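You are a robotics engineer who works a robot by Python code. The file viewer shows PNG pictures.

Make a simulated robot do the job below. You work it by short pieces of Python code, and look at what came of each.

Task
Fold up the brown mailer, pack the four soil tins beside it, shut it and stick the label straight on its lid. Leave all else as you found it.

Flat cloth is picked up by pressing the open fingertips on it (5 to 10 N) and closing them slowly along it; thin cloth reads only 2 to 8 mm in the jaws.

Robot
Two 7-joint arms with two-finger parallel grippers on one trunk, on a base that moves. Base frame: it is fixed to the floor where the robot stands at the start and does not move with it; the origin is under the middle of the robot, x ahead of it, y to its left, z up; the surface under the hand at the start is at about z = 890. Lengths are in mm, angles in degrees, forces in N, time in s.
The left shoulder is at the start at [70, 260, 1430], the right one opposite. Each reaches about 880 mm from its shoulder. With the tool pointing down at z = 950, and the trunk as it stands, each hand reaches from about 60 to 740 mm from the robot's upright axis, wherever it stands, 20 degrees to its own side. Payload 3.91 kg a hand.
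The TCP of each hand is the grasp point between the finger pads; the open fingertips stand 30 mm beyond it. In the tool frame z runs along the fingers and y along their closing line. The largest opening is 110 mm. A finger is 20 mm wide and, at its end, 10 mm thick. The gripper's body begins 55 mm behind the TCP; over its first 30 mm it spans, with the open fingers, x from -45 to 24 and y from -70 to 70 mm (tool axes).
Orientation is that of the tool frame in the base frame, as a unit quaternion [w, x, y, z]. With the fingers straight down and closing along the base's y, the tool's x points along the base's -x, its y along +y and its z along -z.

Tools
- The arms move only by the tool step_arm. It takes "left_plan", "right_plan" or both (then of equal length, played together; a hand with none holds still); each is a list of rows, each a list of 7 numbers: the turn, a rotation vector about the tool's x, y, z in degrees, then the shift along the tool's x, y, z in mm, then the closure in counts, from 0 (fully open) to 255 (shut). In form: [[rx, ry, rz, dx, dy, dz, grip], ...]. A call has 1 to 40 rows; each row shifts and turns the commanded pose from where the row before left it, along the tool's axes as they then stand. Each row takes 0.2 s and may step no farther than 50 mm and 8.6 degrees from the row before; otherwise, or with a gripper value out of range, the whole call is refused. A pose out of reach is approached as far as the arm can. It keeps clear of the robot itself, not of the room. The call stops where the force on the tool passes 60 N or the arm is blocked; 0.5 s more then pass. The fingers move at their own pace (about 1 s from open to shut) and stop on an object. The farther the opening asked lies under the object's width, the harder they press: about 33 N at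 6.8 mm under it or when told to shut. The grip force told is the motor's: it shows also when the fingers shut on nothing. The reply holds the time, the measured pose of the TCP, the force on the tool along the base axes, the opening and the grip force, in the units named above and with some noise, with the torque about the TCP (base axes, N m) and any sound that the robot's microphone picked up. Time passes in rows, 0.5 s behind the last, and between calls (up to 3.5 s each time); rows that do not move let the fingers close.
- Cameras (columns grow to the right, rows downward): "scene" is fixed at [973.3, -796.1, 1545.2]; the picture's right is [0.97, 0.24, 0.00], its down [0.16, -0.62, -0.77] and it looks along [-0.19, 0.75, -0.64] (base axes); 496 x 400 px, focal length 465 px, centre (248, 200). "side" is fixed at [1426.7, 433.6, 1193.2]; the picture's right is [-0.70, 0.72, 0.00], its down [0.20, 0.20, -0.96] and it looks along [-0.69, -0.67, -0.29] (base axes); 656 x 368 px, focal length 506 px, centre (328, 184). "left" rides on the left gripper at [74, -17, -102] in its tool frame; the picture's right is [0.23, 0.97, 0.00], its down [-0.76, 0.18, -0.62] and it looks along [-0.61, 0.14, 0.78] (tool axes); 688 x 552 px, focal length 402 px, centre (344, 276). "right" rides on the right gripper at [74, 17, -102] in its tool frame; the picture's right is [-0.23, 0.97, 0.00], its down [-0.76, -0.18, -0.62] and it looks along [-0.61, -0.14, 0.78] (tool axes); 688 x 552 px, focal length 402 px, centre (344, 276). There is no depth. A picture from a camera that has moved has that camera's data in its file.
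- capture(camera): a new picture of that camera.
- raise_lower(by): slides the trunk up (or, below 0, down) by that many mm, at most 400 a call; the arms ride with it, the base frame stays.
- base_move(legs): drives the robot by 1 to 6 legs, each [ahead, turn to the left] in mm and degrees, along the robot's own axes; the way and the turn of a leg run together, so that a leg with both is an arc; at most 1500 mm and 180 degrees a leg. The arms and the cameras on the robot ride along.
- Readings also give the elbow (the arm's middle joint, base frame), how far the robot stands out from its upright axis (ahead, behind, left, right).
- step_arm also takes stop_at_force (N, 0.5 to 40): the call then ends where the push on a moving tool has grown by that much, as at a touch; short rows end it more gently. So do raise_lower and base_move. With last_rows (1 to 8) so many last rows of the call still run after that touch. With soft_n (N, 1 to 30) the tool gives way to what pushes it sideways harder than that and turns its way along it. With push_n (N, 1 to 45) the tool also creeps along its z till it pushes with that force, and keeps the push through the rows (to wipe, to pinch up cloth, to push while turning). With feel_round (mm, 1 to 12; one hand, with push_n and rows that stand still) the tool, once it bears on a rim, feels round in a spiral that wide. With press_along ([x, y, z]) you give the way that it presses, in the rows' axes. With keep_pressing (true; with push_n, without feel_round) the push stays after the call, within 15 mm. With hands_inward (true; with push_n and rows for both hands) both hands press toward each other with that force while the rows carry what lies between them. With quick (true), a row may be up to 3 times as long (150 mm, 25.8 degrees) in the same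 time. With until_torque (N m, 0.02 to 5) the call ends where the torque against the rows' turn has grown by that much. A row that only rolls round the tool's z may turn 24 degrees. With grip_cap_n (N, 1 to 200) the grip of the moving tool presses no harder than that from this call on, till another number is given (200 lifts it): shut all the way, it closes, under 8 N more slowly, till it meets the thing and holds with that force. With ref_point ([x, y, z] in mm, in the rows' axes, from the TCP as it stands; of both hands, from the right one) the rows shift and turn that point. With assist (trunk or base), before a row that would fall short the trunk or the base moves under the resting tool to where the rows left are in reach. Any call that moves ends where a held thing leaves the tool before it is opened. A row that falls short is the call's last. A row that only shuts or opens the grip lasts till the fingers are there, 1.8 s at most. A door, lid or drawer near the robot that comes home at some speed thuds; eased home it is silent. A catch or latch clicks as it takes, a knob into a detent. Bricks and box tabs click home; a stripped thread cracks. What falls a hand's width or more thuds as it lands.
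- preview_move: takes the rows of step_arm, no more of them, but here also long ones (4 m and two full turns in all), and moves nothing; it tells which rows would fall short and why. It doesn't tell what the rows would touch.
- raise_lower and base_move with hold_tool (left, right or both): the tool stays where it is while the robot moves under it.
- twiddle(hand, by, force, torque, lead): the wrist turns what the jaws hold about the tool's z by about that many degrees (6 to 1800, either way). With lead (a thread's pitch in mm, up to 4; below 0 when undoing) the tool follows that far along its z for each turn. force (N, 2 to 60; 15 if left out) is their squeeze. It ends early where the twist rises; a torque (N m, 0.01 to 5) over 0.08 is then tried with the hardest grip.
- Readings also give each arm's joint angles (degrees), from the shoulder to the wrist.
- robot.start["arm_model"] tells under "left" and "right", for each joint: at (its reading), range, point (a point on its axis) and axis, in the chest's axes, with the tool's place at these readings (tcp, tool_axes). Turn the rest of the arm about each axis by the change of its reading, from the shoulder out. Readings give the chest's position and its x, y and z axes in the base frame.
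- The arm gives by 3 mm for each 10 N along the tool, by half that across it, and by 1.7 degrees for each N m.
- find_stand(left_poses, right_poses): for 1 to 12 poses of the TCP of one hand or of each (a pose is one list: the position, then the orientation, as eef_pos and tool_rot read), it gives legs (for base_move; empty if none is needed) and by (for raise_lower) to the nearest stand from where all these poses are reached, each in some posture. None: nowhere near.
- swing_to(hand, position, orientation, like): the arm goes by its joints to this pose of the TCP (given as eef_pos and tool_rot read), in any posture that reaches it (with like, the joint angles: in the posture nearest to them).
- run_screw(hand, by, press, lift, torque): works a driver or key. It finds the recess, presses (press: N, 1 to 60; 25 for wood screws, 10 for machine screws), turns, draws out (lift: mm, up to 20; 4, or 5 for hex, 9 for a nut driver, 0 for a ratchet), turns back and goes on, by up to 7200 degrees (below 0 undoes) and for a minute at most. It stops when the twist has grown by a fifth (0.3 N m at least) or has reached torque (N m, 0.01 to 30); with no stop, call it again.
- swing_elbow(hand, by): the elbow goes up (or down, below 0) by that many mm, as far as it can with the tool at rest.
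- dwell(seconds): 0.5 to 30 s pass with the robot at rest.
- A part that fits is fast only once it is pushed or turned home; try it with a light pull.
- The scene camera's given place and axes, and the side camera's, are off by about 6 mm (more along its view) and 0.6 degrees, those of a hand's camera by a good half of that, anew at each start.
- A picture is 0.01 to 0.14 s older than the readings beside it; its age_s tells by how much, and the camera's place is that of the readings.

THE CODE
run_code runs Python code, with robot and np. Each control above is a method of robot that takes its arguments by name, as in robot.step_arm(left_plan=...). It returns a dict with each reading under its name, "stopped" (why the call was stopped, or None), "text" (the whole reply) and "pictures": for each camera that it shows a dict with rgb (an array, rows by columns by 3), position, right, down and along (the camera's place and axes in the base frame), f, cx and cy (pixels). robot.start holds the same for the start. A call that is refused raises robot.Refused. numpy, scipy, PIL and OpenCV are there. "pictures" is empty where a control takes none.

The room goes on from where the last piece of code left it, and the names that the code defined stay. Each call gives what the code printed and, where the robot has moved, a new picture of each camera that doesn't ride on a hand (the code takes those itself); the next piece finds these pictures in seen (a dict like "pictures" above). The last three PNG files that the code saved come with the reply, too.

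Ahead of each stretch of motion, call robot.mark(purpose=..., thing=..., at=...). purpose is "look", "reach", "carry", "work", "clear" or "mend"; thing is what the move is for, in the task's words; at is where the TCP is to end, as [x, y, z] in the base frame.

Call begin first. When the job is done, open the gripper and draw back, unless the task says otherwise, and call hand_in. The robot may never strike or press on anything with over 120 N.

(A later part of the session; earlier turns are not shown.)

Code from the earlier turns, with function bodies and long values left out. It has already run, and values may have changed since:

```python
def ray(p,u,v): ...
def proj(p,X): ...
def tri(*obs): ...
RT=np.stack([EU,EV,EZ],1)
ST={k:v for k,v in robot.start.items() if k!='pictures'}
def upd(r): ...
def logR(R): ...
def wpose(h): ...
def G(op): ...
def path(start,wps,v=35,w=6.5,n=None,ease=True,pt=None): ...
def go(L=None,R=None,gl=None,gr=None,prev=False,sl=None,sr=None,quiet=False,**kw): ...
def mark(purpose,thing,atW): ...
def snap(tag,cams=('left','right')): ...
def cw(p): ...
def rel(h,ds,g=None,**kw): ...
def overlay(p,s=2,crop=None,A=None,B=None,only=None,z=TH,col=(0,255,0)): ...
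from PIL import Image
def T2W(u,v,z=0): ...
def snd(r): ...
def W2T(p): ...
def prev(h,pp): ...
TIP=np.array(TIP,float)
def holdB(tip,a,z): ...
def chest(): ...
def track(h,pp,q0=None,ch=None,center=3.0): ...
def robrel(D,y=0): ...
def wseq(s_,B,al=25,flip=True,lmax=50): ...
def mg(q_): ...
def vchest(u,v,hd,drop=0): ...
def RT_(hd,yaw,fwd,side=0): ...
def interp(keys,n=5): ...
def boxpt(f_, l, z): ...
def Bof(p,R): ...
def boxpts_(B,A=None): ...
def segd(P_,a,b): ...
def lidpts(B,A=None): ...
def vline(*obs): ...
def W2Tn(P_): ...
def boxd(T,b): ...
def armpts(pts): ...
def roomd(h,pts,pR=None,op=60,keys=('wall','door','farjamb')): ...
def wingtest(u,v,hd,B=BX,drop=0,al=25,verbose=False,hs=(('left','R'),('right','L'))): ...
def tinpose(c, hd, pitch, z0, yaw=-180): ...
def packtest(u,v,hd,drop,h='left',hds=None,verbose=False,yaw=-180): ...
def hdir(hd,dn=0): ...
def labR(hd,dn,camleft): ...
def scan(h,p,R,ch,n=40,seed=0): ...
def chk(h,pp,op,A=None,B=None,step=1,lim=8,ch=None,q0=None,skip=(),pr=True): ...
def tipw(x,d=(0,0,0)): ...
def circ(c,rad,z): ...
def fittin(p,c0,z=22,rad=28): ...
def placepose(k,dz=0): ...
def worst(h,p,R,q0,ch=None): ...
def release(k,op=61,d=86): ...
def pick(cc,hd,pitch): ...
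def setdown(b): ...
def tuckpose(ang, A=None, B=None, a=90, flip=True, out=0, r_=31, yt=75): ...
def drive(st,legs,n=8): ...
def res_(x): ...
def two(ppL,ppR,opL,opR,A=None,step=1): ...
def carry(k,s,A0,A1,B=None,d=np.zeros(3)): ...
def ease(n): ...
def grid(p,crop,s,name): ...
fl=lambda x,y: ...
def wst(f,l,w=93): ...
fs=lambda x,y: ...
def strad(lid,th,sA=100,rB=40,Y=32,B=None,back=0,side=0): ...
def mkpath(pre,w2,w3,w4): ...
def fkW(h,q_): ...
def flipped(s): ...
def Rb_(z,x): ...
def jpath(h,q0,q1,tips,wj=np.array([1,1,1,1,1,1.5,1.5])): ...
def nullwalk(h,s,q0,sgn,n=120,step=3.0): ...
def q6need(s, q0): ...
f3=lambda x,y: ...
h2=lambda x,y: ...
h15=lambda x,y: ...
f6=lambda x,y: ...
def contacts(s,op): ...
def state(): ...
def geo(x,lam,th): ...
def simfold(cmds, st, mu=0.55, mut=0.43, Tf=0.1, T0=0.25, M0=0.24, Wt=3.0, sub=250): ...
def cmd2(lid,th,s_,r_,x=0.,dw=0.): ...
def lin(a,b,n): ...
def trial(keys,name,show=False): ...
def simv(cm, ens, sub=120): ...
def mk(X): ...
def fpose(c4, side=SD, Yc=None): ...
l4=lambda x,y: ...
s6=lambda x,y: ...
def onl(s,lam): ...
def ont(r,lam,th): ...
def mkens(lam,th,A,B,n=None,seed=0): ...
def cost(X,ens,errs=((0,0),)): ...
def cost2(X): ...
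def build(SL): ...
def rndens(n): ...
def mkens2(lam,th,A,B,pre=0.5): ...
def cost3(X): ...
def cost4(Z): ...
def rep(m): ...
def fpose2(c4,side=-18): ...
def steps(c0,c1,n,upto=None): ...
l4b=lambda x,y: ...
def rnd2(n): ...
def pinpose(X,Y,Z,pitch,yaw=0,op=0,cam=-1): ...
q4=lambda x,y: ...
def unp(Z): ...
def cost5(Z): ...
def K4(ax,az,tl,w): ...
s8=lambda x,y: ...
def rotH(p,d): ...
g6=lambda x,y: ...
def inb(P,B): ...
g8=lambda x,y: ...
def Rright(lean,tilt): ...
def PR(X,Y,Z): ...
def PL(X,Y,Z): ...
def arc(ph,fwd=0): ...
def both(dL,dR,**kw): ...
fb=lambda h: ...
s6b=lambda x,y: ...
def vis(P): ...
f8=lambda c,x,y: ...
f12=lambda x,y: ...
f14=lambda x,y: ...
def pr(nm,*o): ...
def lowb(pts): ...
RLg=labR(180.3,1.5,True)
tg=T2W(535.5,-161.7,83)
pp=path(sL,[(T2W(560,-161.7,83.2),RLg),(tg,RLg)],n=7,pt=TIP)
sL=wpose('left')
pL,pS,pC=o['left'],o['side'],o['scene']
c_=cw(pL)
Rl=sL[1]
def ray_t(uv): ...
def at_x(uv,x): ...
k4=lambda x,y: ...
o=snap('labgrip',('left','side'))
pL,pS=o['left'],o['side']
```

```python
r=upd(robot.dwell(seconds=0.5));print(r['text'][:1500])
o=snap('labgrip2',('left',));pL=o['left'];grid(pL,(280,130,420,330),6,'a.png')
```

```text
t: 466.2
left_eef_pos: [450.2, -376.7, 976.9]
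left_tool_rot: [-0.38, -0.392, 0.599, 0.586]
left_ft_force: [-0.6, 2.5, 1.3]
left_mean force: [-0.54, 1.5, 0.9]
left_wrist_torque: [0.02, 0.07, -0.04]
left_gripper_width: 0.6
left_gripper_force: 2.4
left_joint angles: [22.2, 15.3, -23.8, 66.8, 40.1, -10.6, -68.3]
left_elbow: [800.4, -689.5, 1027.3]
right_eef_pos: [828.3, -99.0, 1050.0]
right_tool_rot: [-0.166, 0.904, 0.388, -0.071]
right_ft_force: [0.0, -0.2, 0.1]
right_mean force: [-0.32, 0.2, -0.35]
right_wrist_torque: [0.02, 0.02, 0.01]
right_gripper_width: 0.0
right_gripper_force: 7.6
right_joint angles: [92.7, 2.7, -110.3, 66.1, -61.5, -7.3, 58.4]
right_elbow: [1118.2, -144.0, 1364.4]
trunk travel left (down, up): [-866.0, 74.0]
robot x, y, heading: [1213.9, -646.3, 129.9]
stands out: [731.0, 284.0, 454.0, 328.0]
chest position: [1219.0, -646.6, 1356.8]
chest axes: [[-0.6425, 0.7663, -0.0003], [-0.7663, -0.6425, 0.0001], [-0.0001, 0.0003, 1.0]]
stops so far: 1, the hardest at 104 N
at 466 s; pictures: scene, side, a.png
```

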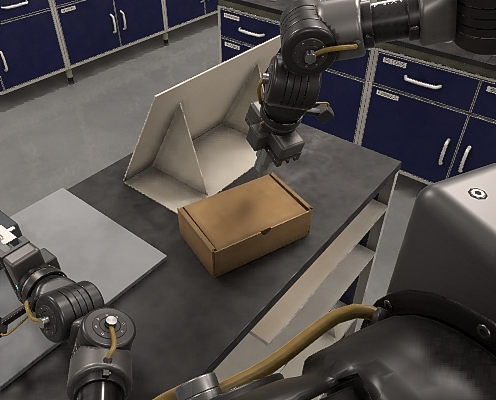

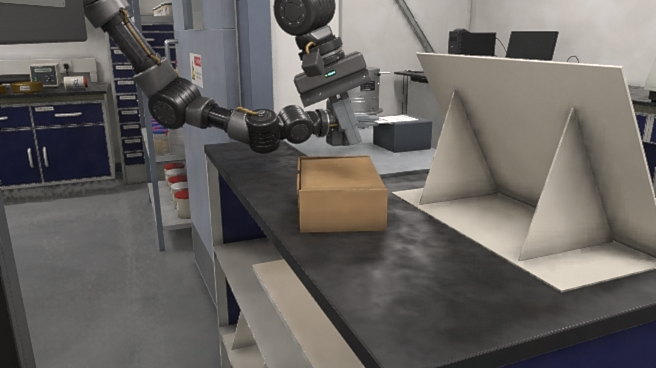

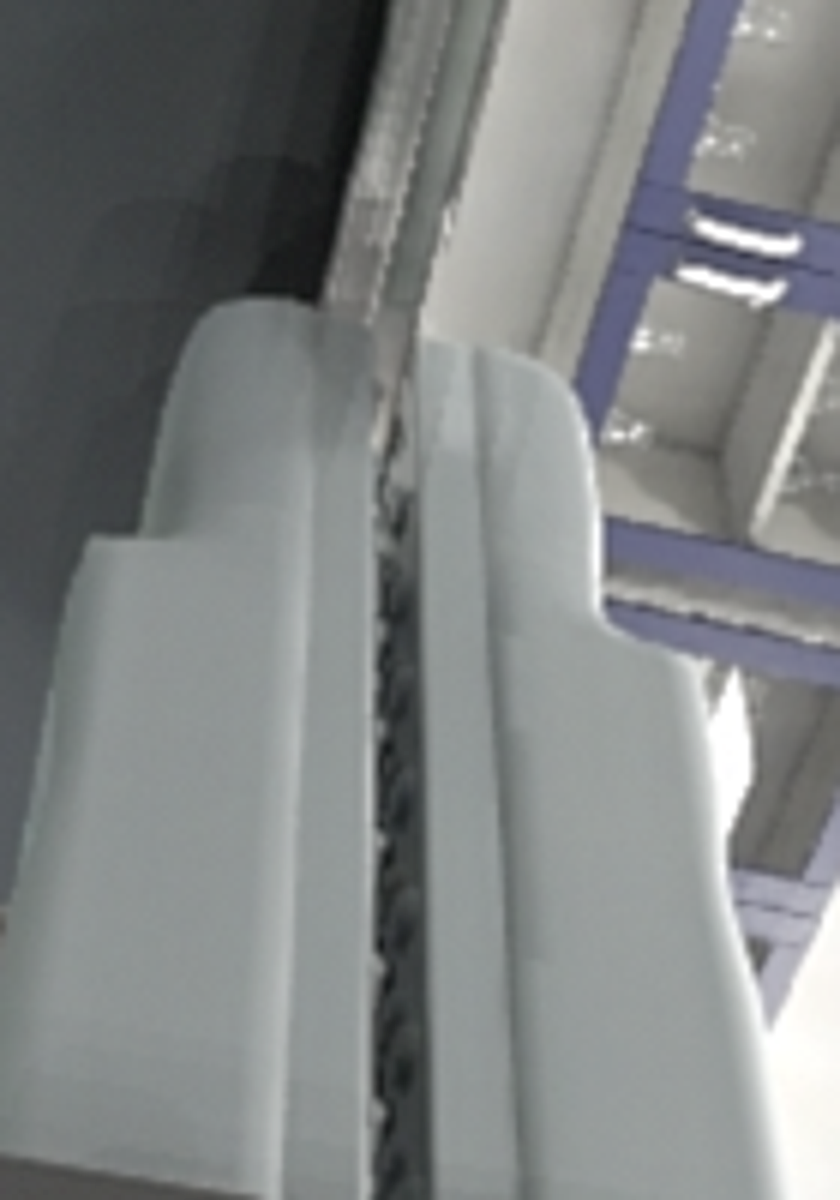

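```python
r=rel('left',[[0,0,0]]*2,g=255,grip_cap_n=200)
o=snap('labgrip3',('left',));pL=o['left'];grid(pL,(280,130,420,330),6,'a.png')
```

```text
rows 2 t 466.7 stopped: None {'left_mean force': [0.16, 1.69, 0.55], 'right_mean force': [0.28, 0.18, 0.19], "left joints allow a turn about the tool's z of": [200.0, -190.0], 'stops so far': '1, the hardest at 104 N'}
left tcp [244.7 413.   85.6] tip [274.7 414.5  84.9] z [1.0, 0.05, -0.02] x [-0.05, 1.0, -0.0] F [ 0.5 -1.4  0.8] op 0.6 2.3 q [22, 15, -24, 67, 40, -11, -68]
right tcp [ 31.4  -4.9 158.7] tip [ 41.6  -8.  130.7] z [0.34, -0.1, -0.93] x [-0.29, -0.96, 0.0] F [ 0.1 -0.6 -0.4] op 0.0 7.9 q [93, 3, -110, 66, -62, -7, 58]
at 467 s; pictures: scene, side, a.png
```

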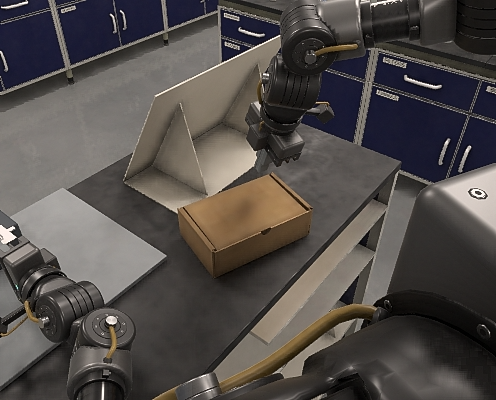

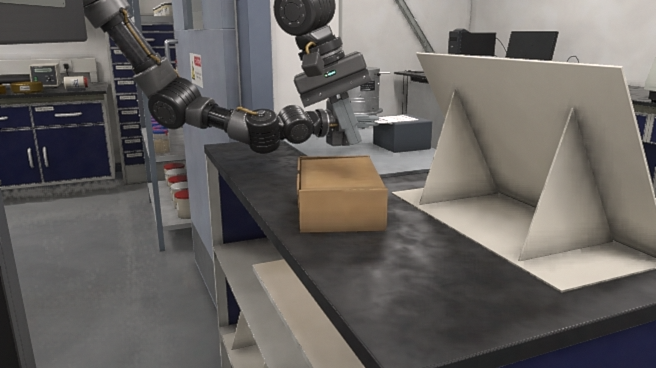

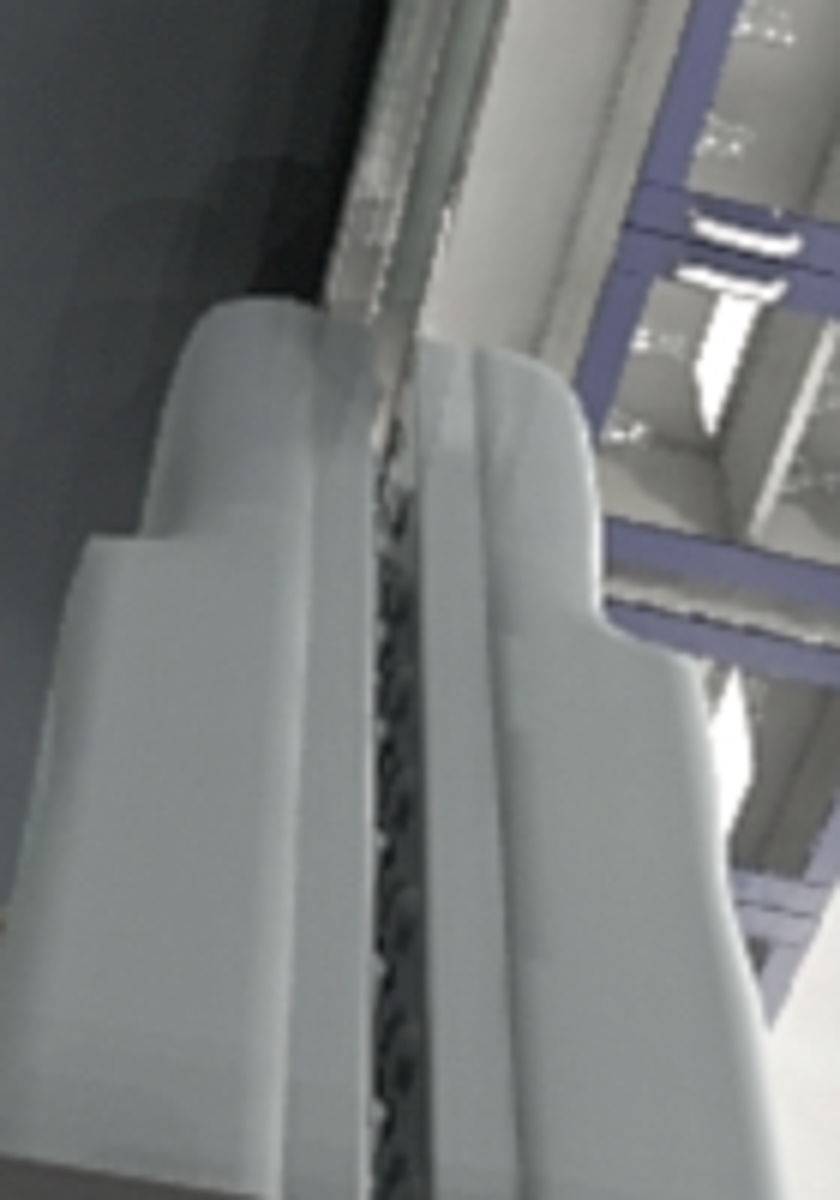

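```python
sL=wpose('left');eu=T2W(1,0,0)-T2W(0,0,0)
mark('carry','label',sL[0]+eu*25+[0,0,2])
r=rel('left',[eu*d+[0,0,d*0.08] for d in (2,4.5,8,12,16,20.5,25)],stop_at_force=10);print(snd(r))
o=snap('labpull',('left','side','scene'));pL,pS,pC=o['left'],o['side'],o['scene']
grid(pL,(240,0,460,330),4,'a.png');grid(pC,(0,200,70,290),10,'b.png');grid(pS,(340,100,445,160),10,'c.png')
```

```text
rows 7 t 468.2 stopped: stopped in row 5 (left hand): the force on the tool changed by as much as was asked; the commanded pose now lies on the row's line, as far along as the tool got {"left joints allow a turn about the tool's z of": [190.0, -180.0], 'stops so far': '1, the hardest at 104 N', 'stopped in row 5 (left hand)': "the force on the tool changed by as much as was asked; the commanded pose now lies on the row's line, as far along as the tool got"}
left tcp [236.1 415.2  84.1] tip [266.1 416.7  83.3] z [1.0, 0.05, -0.03] x [-0.05, 1.0, -0.0] F [0.3 0.6 0.2] op 0.6 2.3 q [21, 16, -24, 69, 41, -11, -69]
right tcp [ 31.6  -4.6 158.7] tip [ 41.8  -7.7 130.7] z [0.34, -0.1, -0.93] x [-0.29, -0.96, 0.0] F [-0.   0.2  0.3] op 0.0 7.6 q [93, 3, -110, 66, -62, -7, 58]
[]
None
at 468 s; pictures: scene, side, a.png, b.png, c.png
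```

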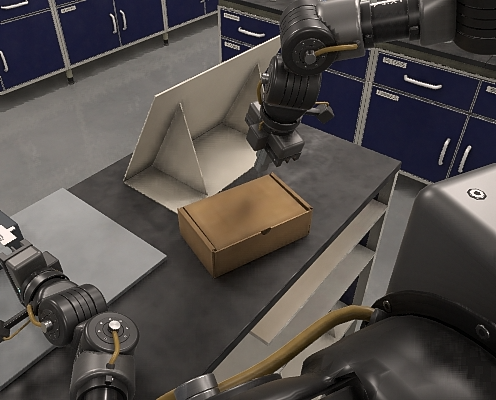

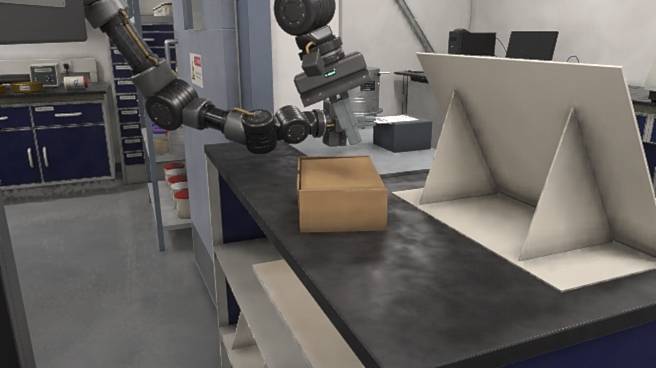

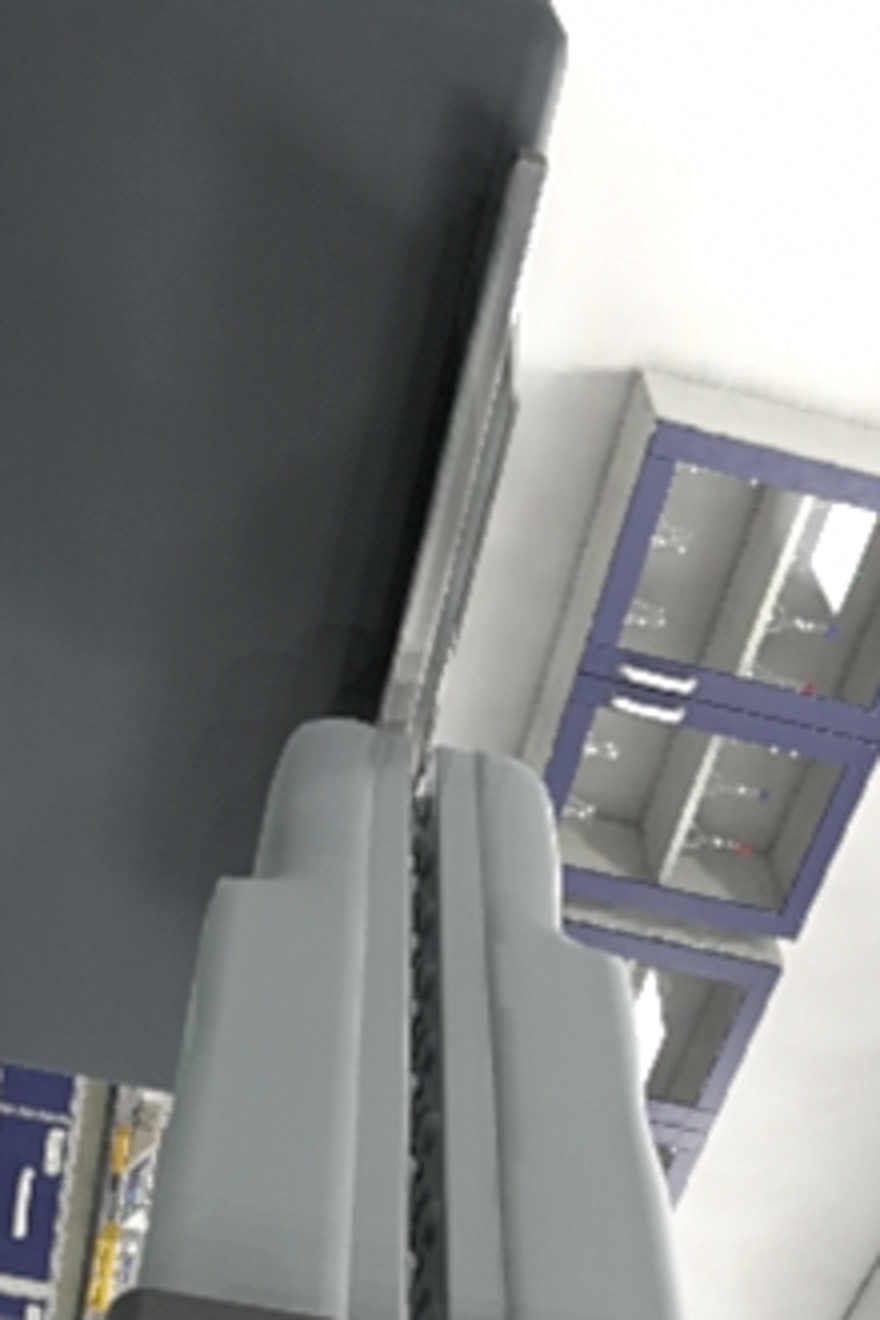

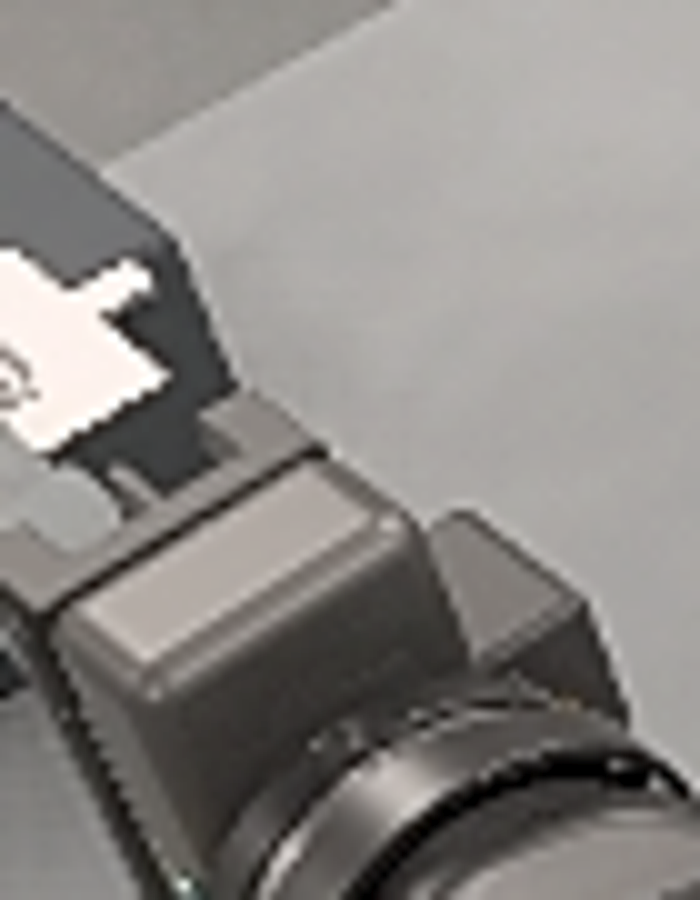

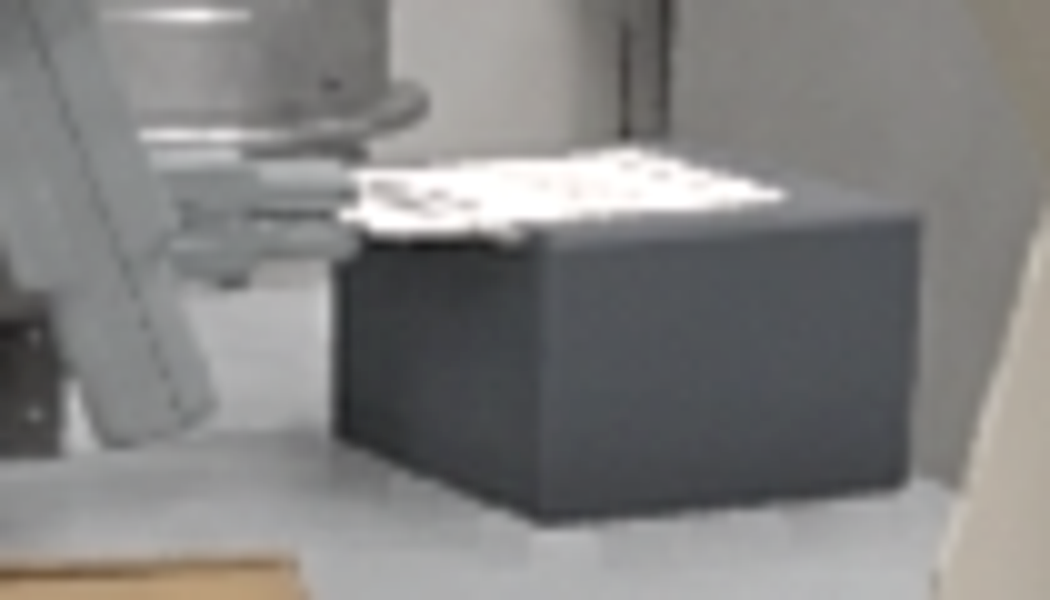

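```python
sL=wpose('left');print(W2T(sL[0]+sL[1]@TIP).round(1))
tg=T2W(532,-161.8,83.0)
pp=[sL,sL]+path(sL,[(tg,RLg)],n=3,pt=TIP)
mark('mend','label',pp[-1][0])
r=go(pp+[pp[-1]]*2,None,gl=[G(12)]*5+[255,255],stop_at_force=8)
sL=wpose('left');print(W2T(sL[0]+sL[1]@TIP).round(1))
o=snap('labgrip4',('left','side'));pL,pS=o['left'],o['side']
grid(pL,(240,0,460,330),4,'a.png');grid(pS,(340,100,445,160),10,'c.png')
```

```text
[ 543.5 -163.8   83.3]
rows 7 t 470.6 stopped: None {'left_mean force': [-0.34, -0.36, 1.98], 'right_mean force': [0.34, -0.52, 0.3], "left joints allow a turn about the tool's z of": [200.0, -190.0], 'stops so far': '1, the hardest at 104 N'}
left tcp [247.2 412.3  85.6] tip [277.1 413.8  85. ] z [1.0, 0.05, -0.02] x [-0.05, 1.0, -0.0] F [-0.2  0.2  2.8] op 0.2 33.1 q [23, 15, -24, 66, 40, -10, -68]
right tcp [ 31.1  -4.6 159. ] tip [ 41.3  -7.8 131. ] z [0.34, -0.1, -0.93] x [-0.29, -0.96, 0.0] F [-0.4 -0.4  0. ] op 0.0 7.3 q [93, 3, -110, 66, -62, -7, 58]
[ 532.6 -160.4   85. ]
at 471 s; pictures: scene, side, a.png, c.png
```

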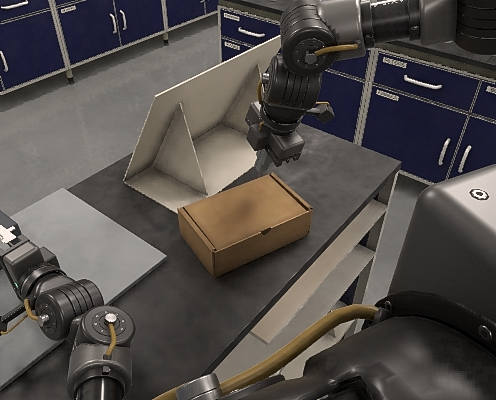

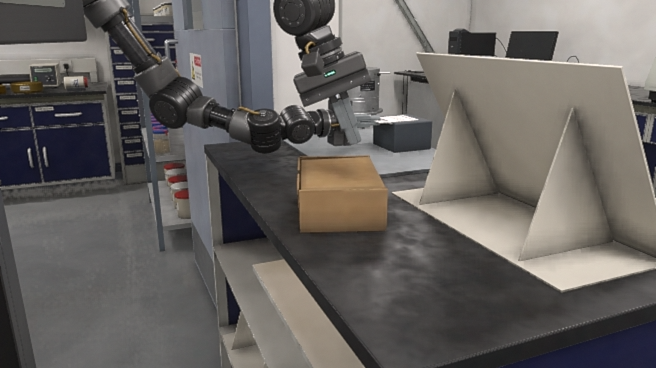

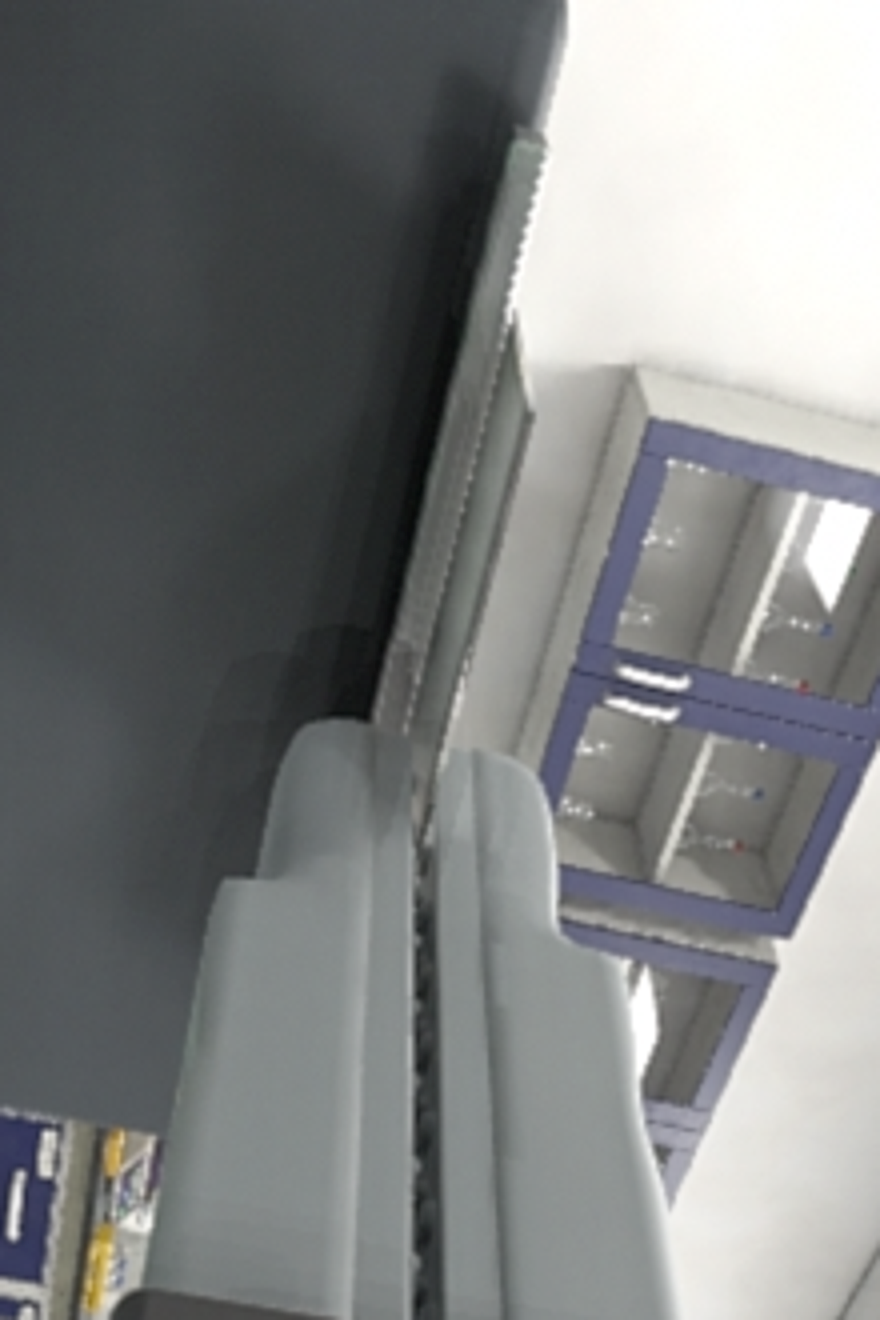

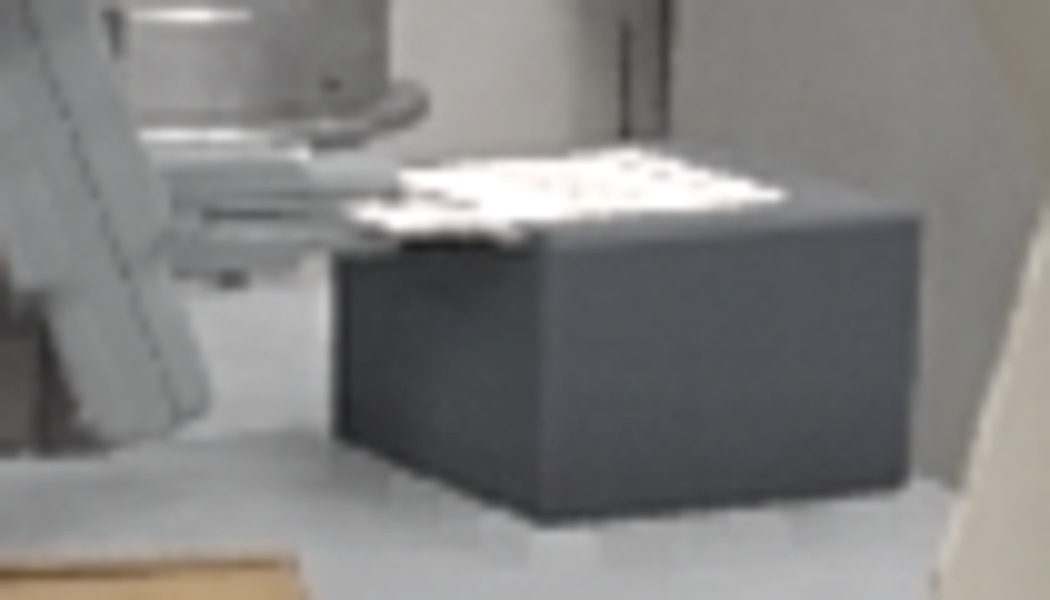

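```python
sL=wpose('left');t0_=sL[0]+sL[1]@TIP
def peel(h,k=0.3,pk=0.45):
    R=labR(180.3,1.5+pk*h,True);return (t0_+eu*(-k*h)+[0,0,h]-R@TIP,R)
pp=[peel(h) for h in (1.5,3.5,6,8.5,11,13.5)]
mark('carry','label',pp[-1][0])
r=go(pp,None,sl=(sL[0]-[0,0,1.5],sL[1]),stop_at_force=9);print(snd(r))
sL=wpose('left');print(W2T(sL[0]+sL[1]@TIP).round(1),(RT.T@np.array(ST['left_ft_force'])).round(1))
o=snap('peel1',('left','side','scene'));pL,pS,pC=o['left'],o['side'],o['scene']
grid(pL,(200,0,460,330),4,'a.png');grid(pS,(340,95,445,160),10,'c.png')
```

```text
rows 6 t 472.3 stopped: None {"left joints allow a turn about the tool's z of": [230.0, -170.0], 'stops so far': '1, the hardest at 104 N'}
left tcp [251.2 412.3 102.6] tip [280.9 413.9  98.5] z [0.99, 0.05, -0.14] x [-0.05, 1.0, 0.01] F [-0.3  0.5 -0.3] op 0.2 33.4 q [23, 17, -23, 73, 37, -23, -72]
right tcp [ 31.4  -4.6 158.9] tip [ 41.6  -7.7 130.9] z [0.34, -0.1, -0.93] x [-0.29, -0.96, 0.0] F [-1.1 -0.1  0.4] op 0.0 7.2 q [93, 3, -110, 66, -62, -7, 58]
[]
None
[ 528.9 -160.3   98.5] [ 0.2 -0.5 -0.3]
at 472 s; pictures: scene, side, a.png, c.png
```

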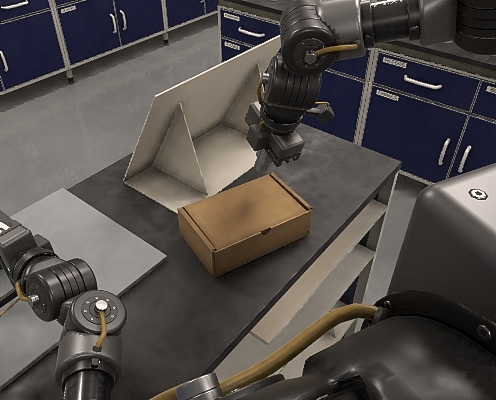

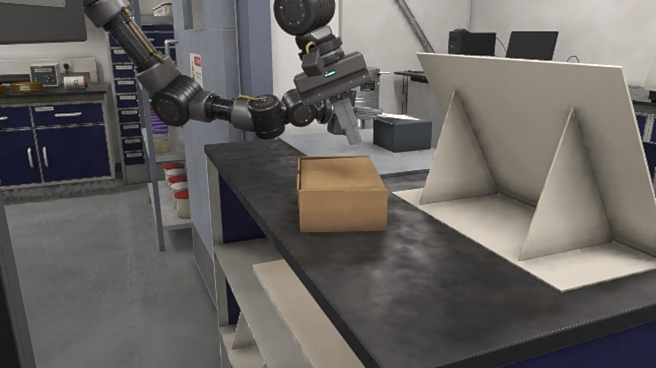

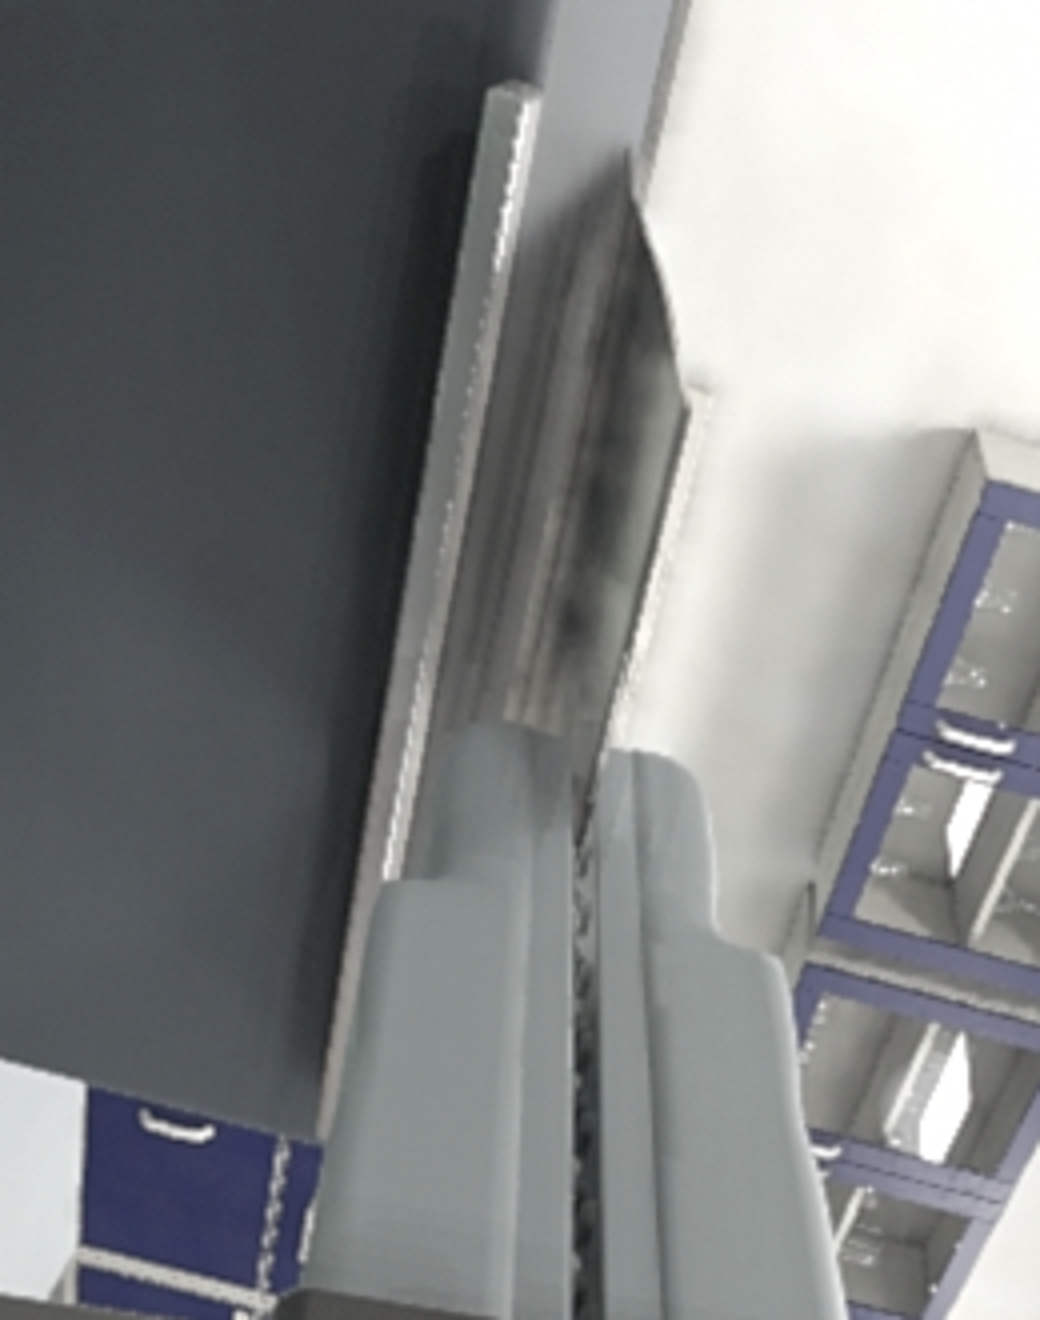

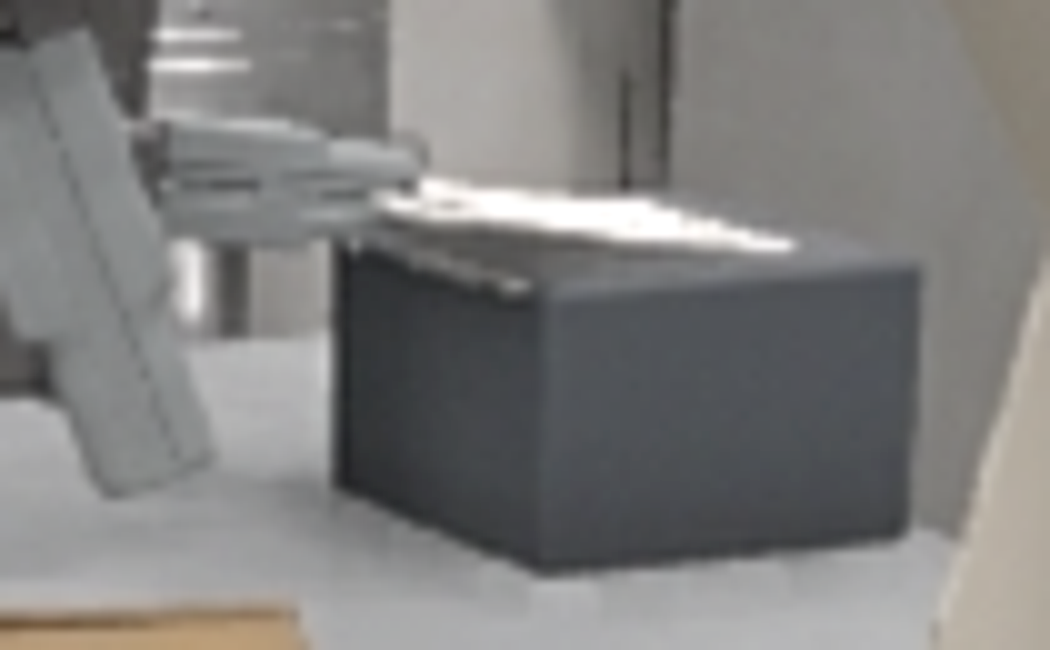

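```python
t1_=sL[0]+sL[1]@TIP
pp=path(sL,[(t1_+[0,0,14]+eu*-1.5,labR(180.3,7,True)),(t1_+[0,0,36]+eu*2,labR(180.3,5,True))],n=8,pt=TIP)
mark('carry','label',pp[-1][0])
r=go(pp,None,stop_at_force=6);print(snd(r))
sL=wpose('left');print(W2T(sL[0]+sL[1]@TIP).round(1),(RT.T@np.array(ST['left_ft_force'])).round(1))
o=snap('peel2',('left','side','scene'));pL,pS,pC=o['left'],o['side'],o['scene']
grid(pL,(160,0,460,330),4,'a.png');grid(pS,(340,80,445,150),10,'c.png')
```

```text
rows 8 t 474.4 stopped: None {"left joints allow a turn about the tool's z of": [210.0, -170.0], 'stops so far': '1, the hardest at 104 N'}
left tcp [250.2 412.7 137.9] tip [280.  414.3 135.2] z [0.99, 0.05, -0.09] x [-0.05, 1.0, -0.01] F [0.8 0.3 0. ] op 0.2 32.7 q [23, 18, -22, 78, 38, -24, -73]
right tcp [ 31.4  -4.7 158.8] tip [ 41.6  -7.8 130.8] z [0.34, -0.1, -0.93] x [-0.29, -0.96, 0.0] F [ 0.4 -0.7  0.6] op 0.0 7.9 q [93, 3, -110, 66, -62, -7, 58]
[]
None
[ 529.7 -160.8  135.2] [-0.9 -0.3  0. ]
at 474 s; pictures: scene, side, a.png, c.png
```

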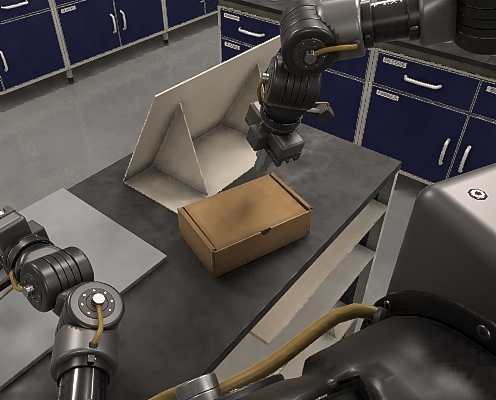

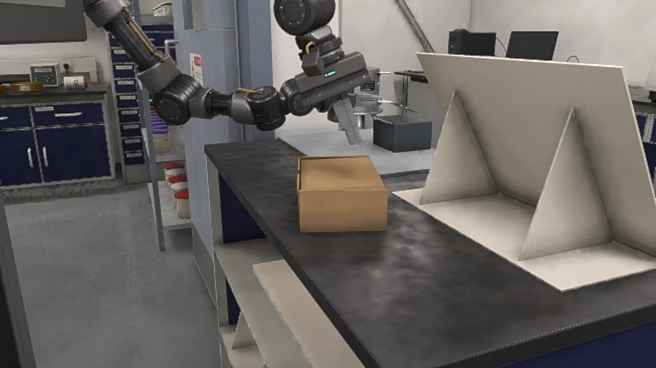

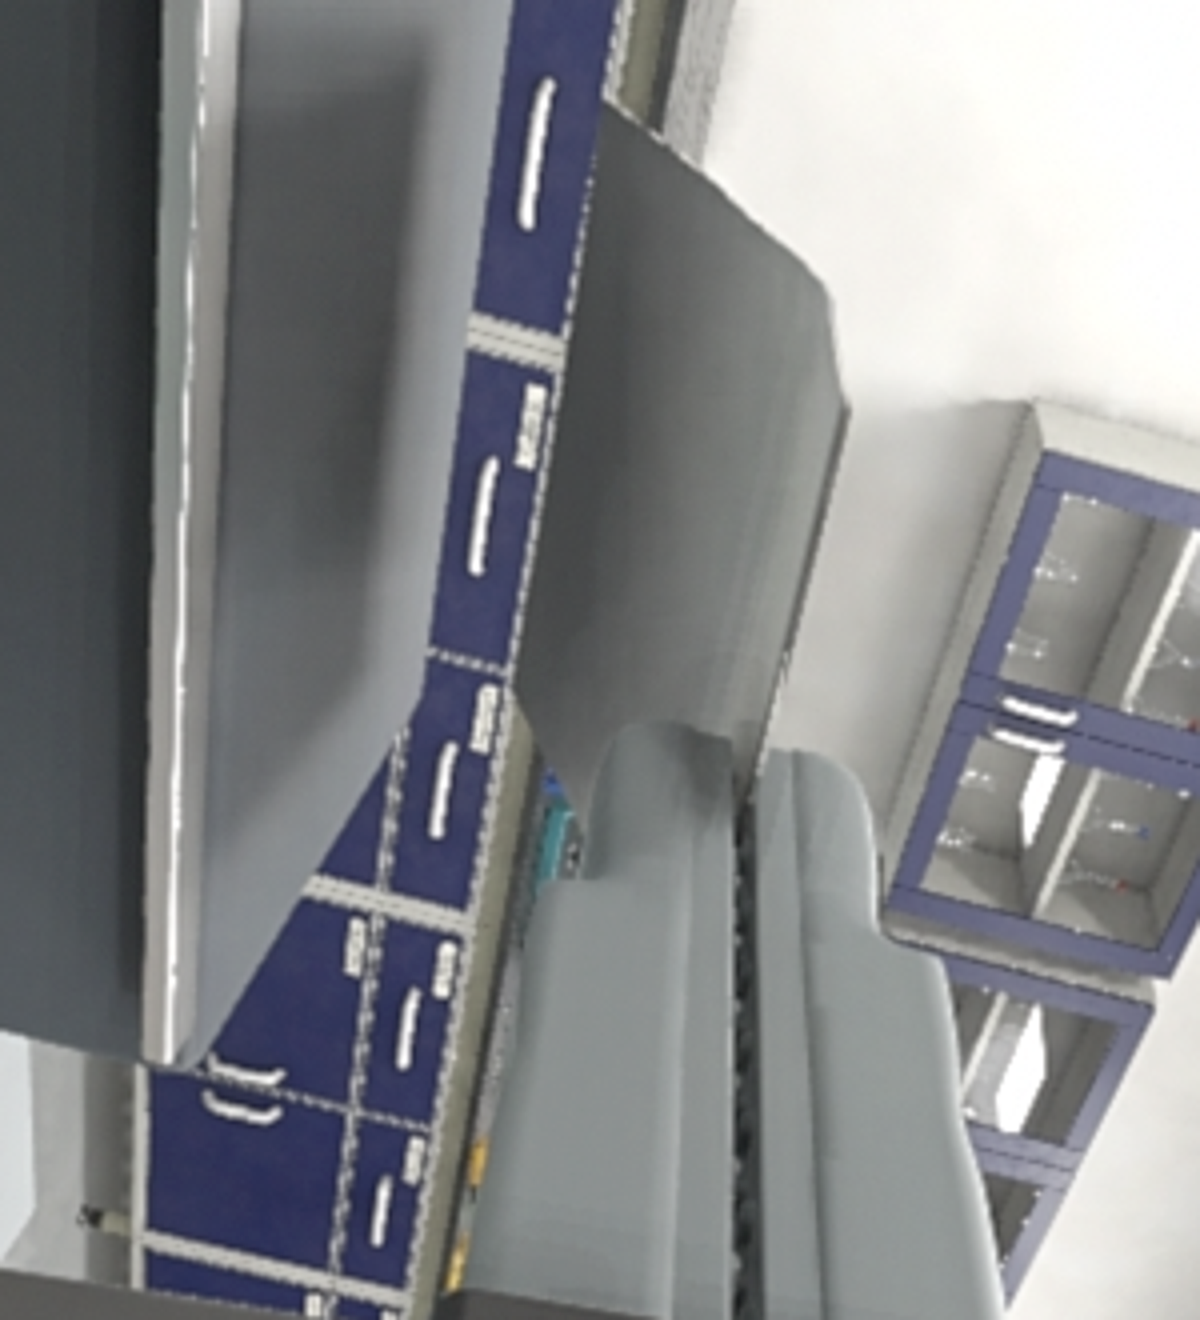

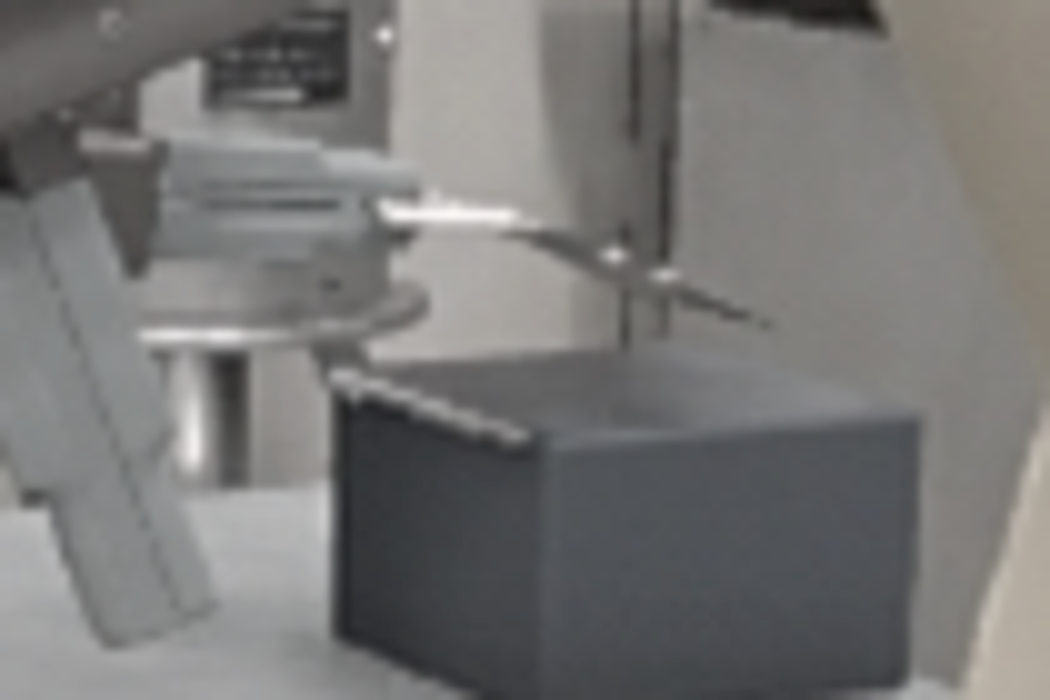

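```python
c_=cw(pL);Rl=sL[1];k4=lambda x,y:(160+x/4,y/4)
for X in (38,40):
    P=[at_x(k4(*uv),X) for uv in ((850,408),(828,285),(715,180),(603,100))];print(X,P,[np.linalg.norm(P[i+1]-P[i]).round(1) for i in range(3)],at_x(k4(512,690),X-77))
print('far right corner by side+left',Rl.T@(tri((c_,*k4(512,690)),(cw(pS),340+775/10,80+328/10))[0]-sL[0]),tri((c_,*k4(512,690)),(cw(pS),340+775/10,80+328/10))[1])
grid(pL,(290,10,390,120),10,'a.png')
o2=snap('boxnow',('right','scene','side'));pR,pC,pS2=o2['right'],o2['scene'],o2['side']
Image.fromarray(overlay(pR,2,only=['lid','F','oL','sL'],z=0)).save('b.png')
Image.fromarray(overlay(pC,7,crop=(165,160,325,290),only=['lid','F','oR','oL'],z=0)).save('c.png')
```

```text
38 [array([38. ,  0.9, 27.3]), array([38. ,  0.8, 68.1]), array([ 38. , -10.6, 108.7]), array([ 38. , -26. , 146.7])] [np.float64(40.8), np.float64(42.2), np.float64(41.0)] [-39.  -25.5 135.2]
40 [array([40. , -0.1, 19. ]), array([40. , -0.1, 57.1]), array([ 40. , -10.8,  95.1]), array([ 40. , -25.1, 130.5])] [np.float64(38.1), np.float64(39.5), np.float64(38.2)] [-37.  -25.3 130.9]
far right corner by side+left [-33.5 -25.9 123. ] [1.1, 1.1]
at 474 s; pictures: a.png, b.png, c.png
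```

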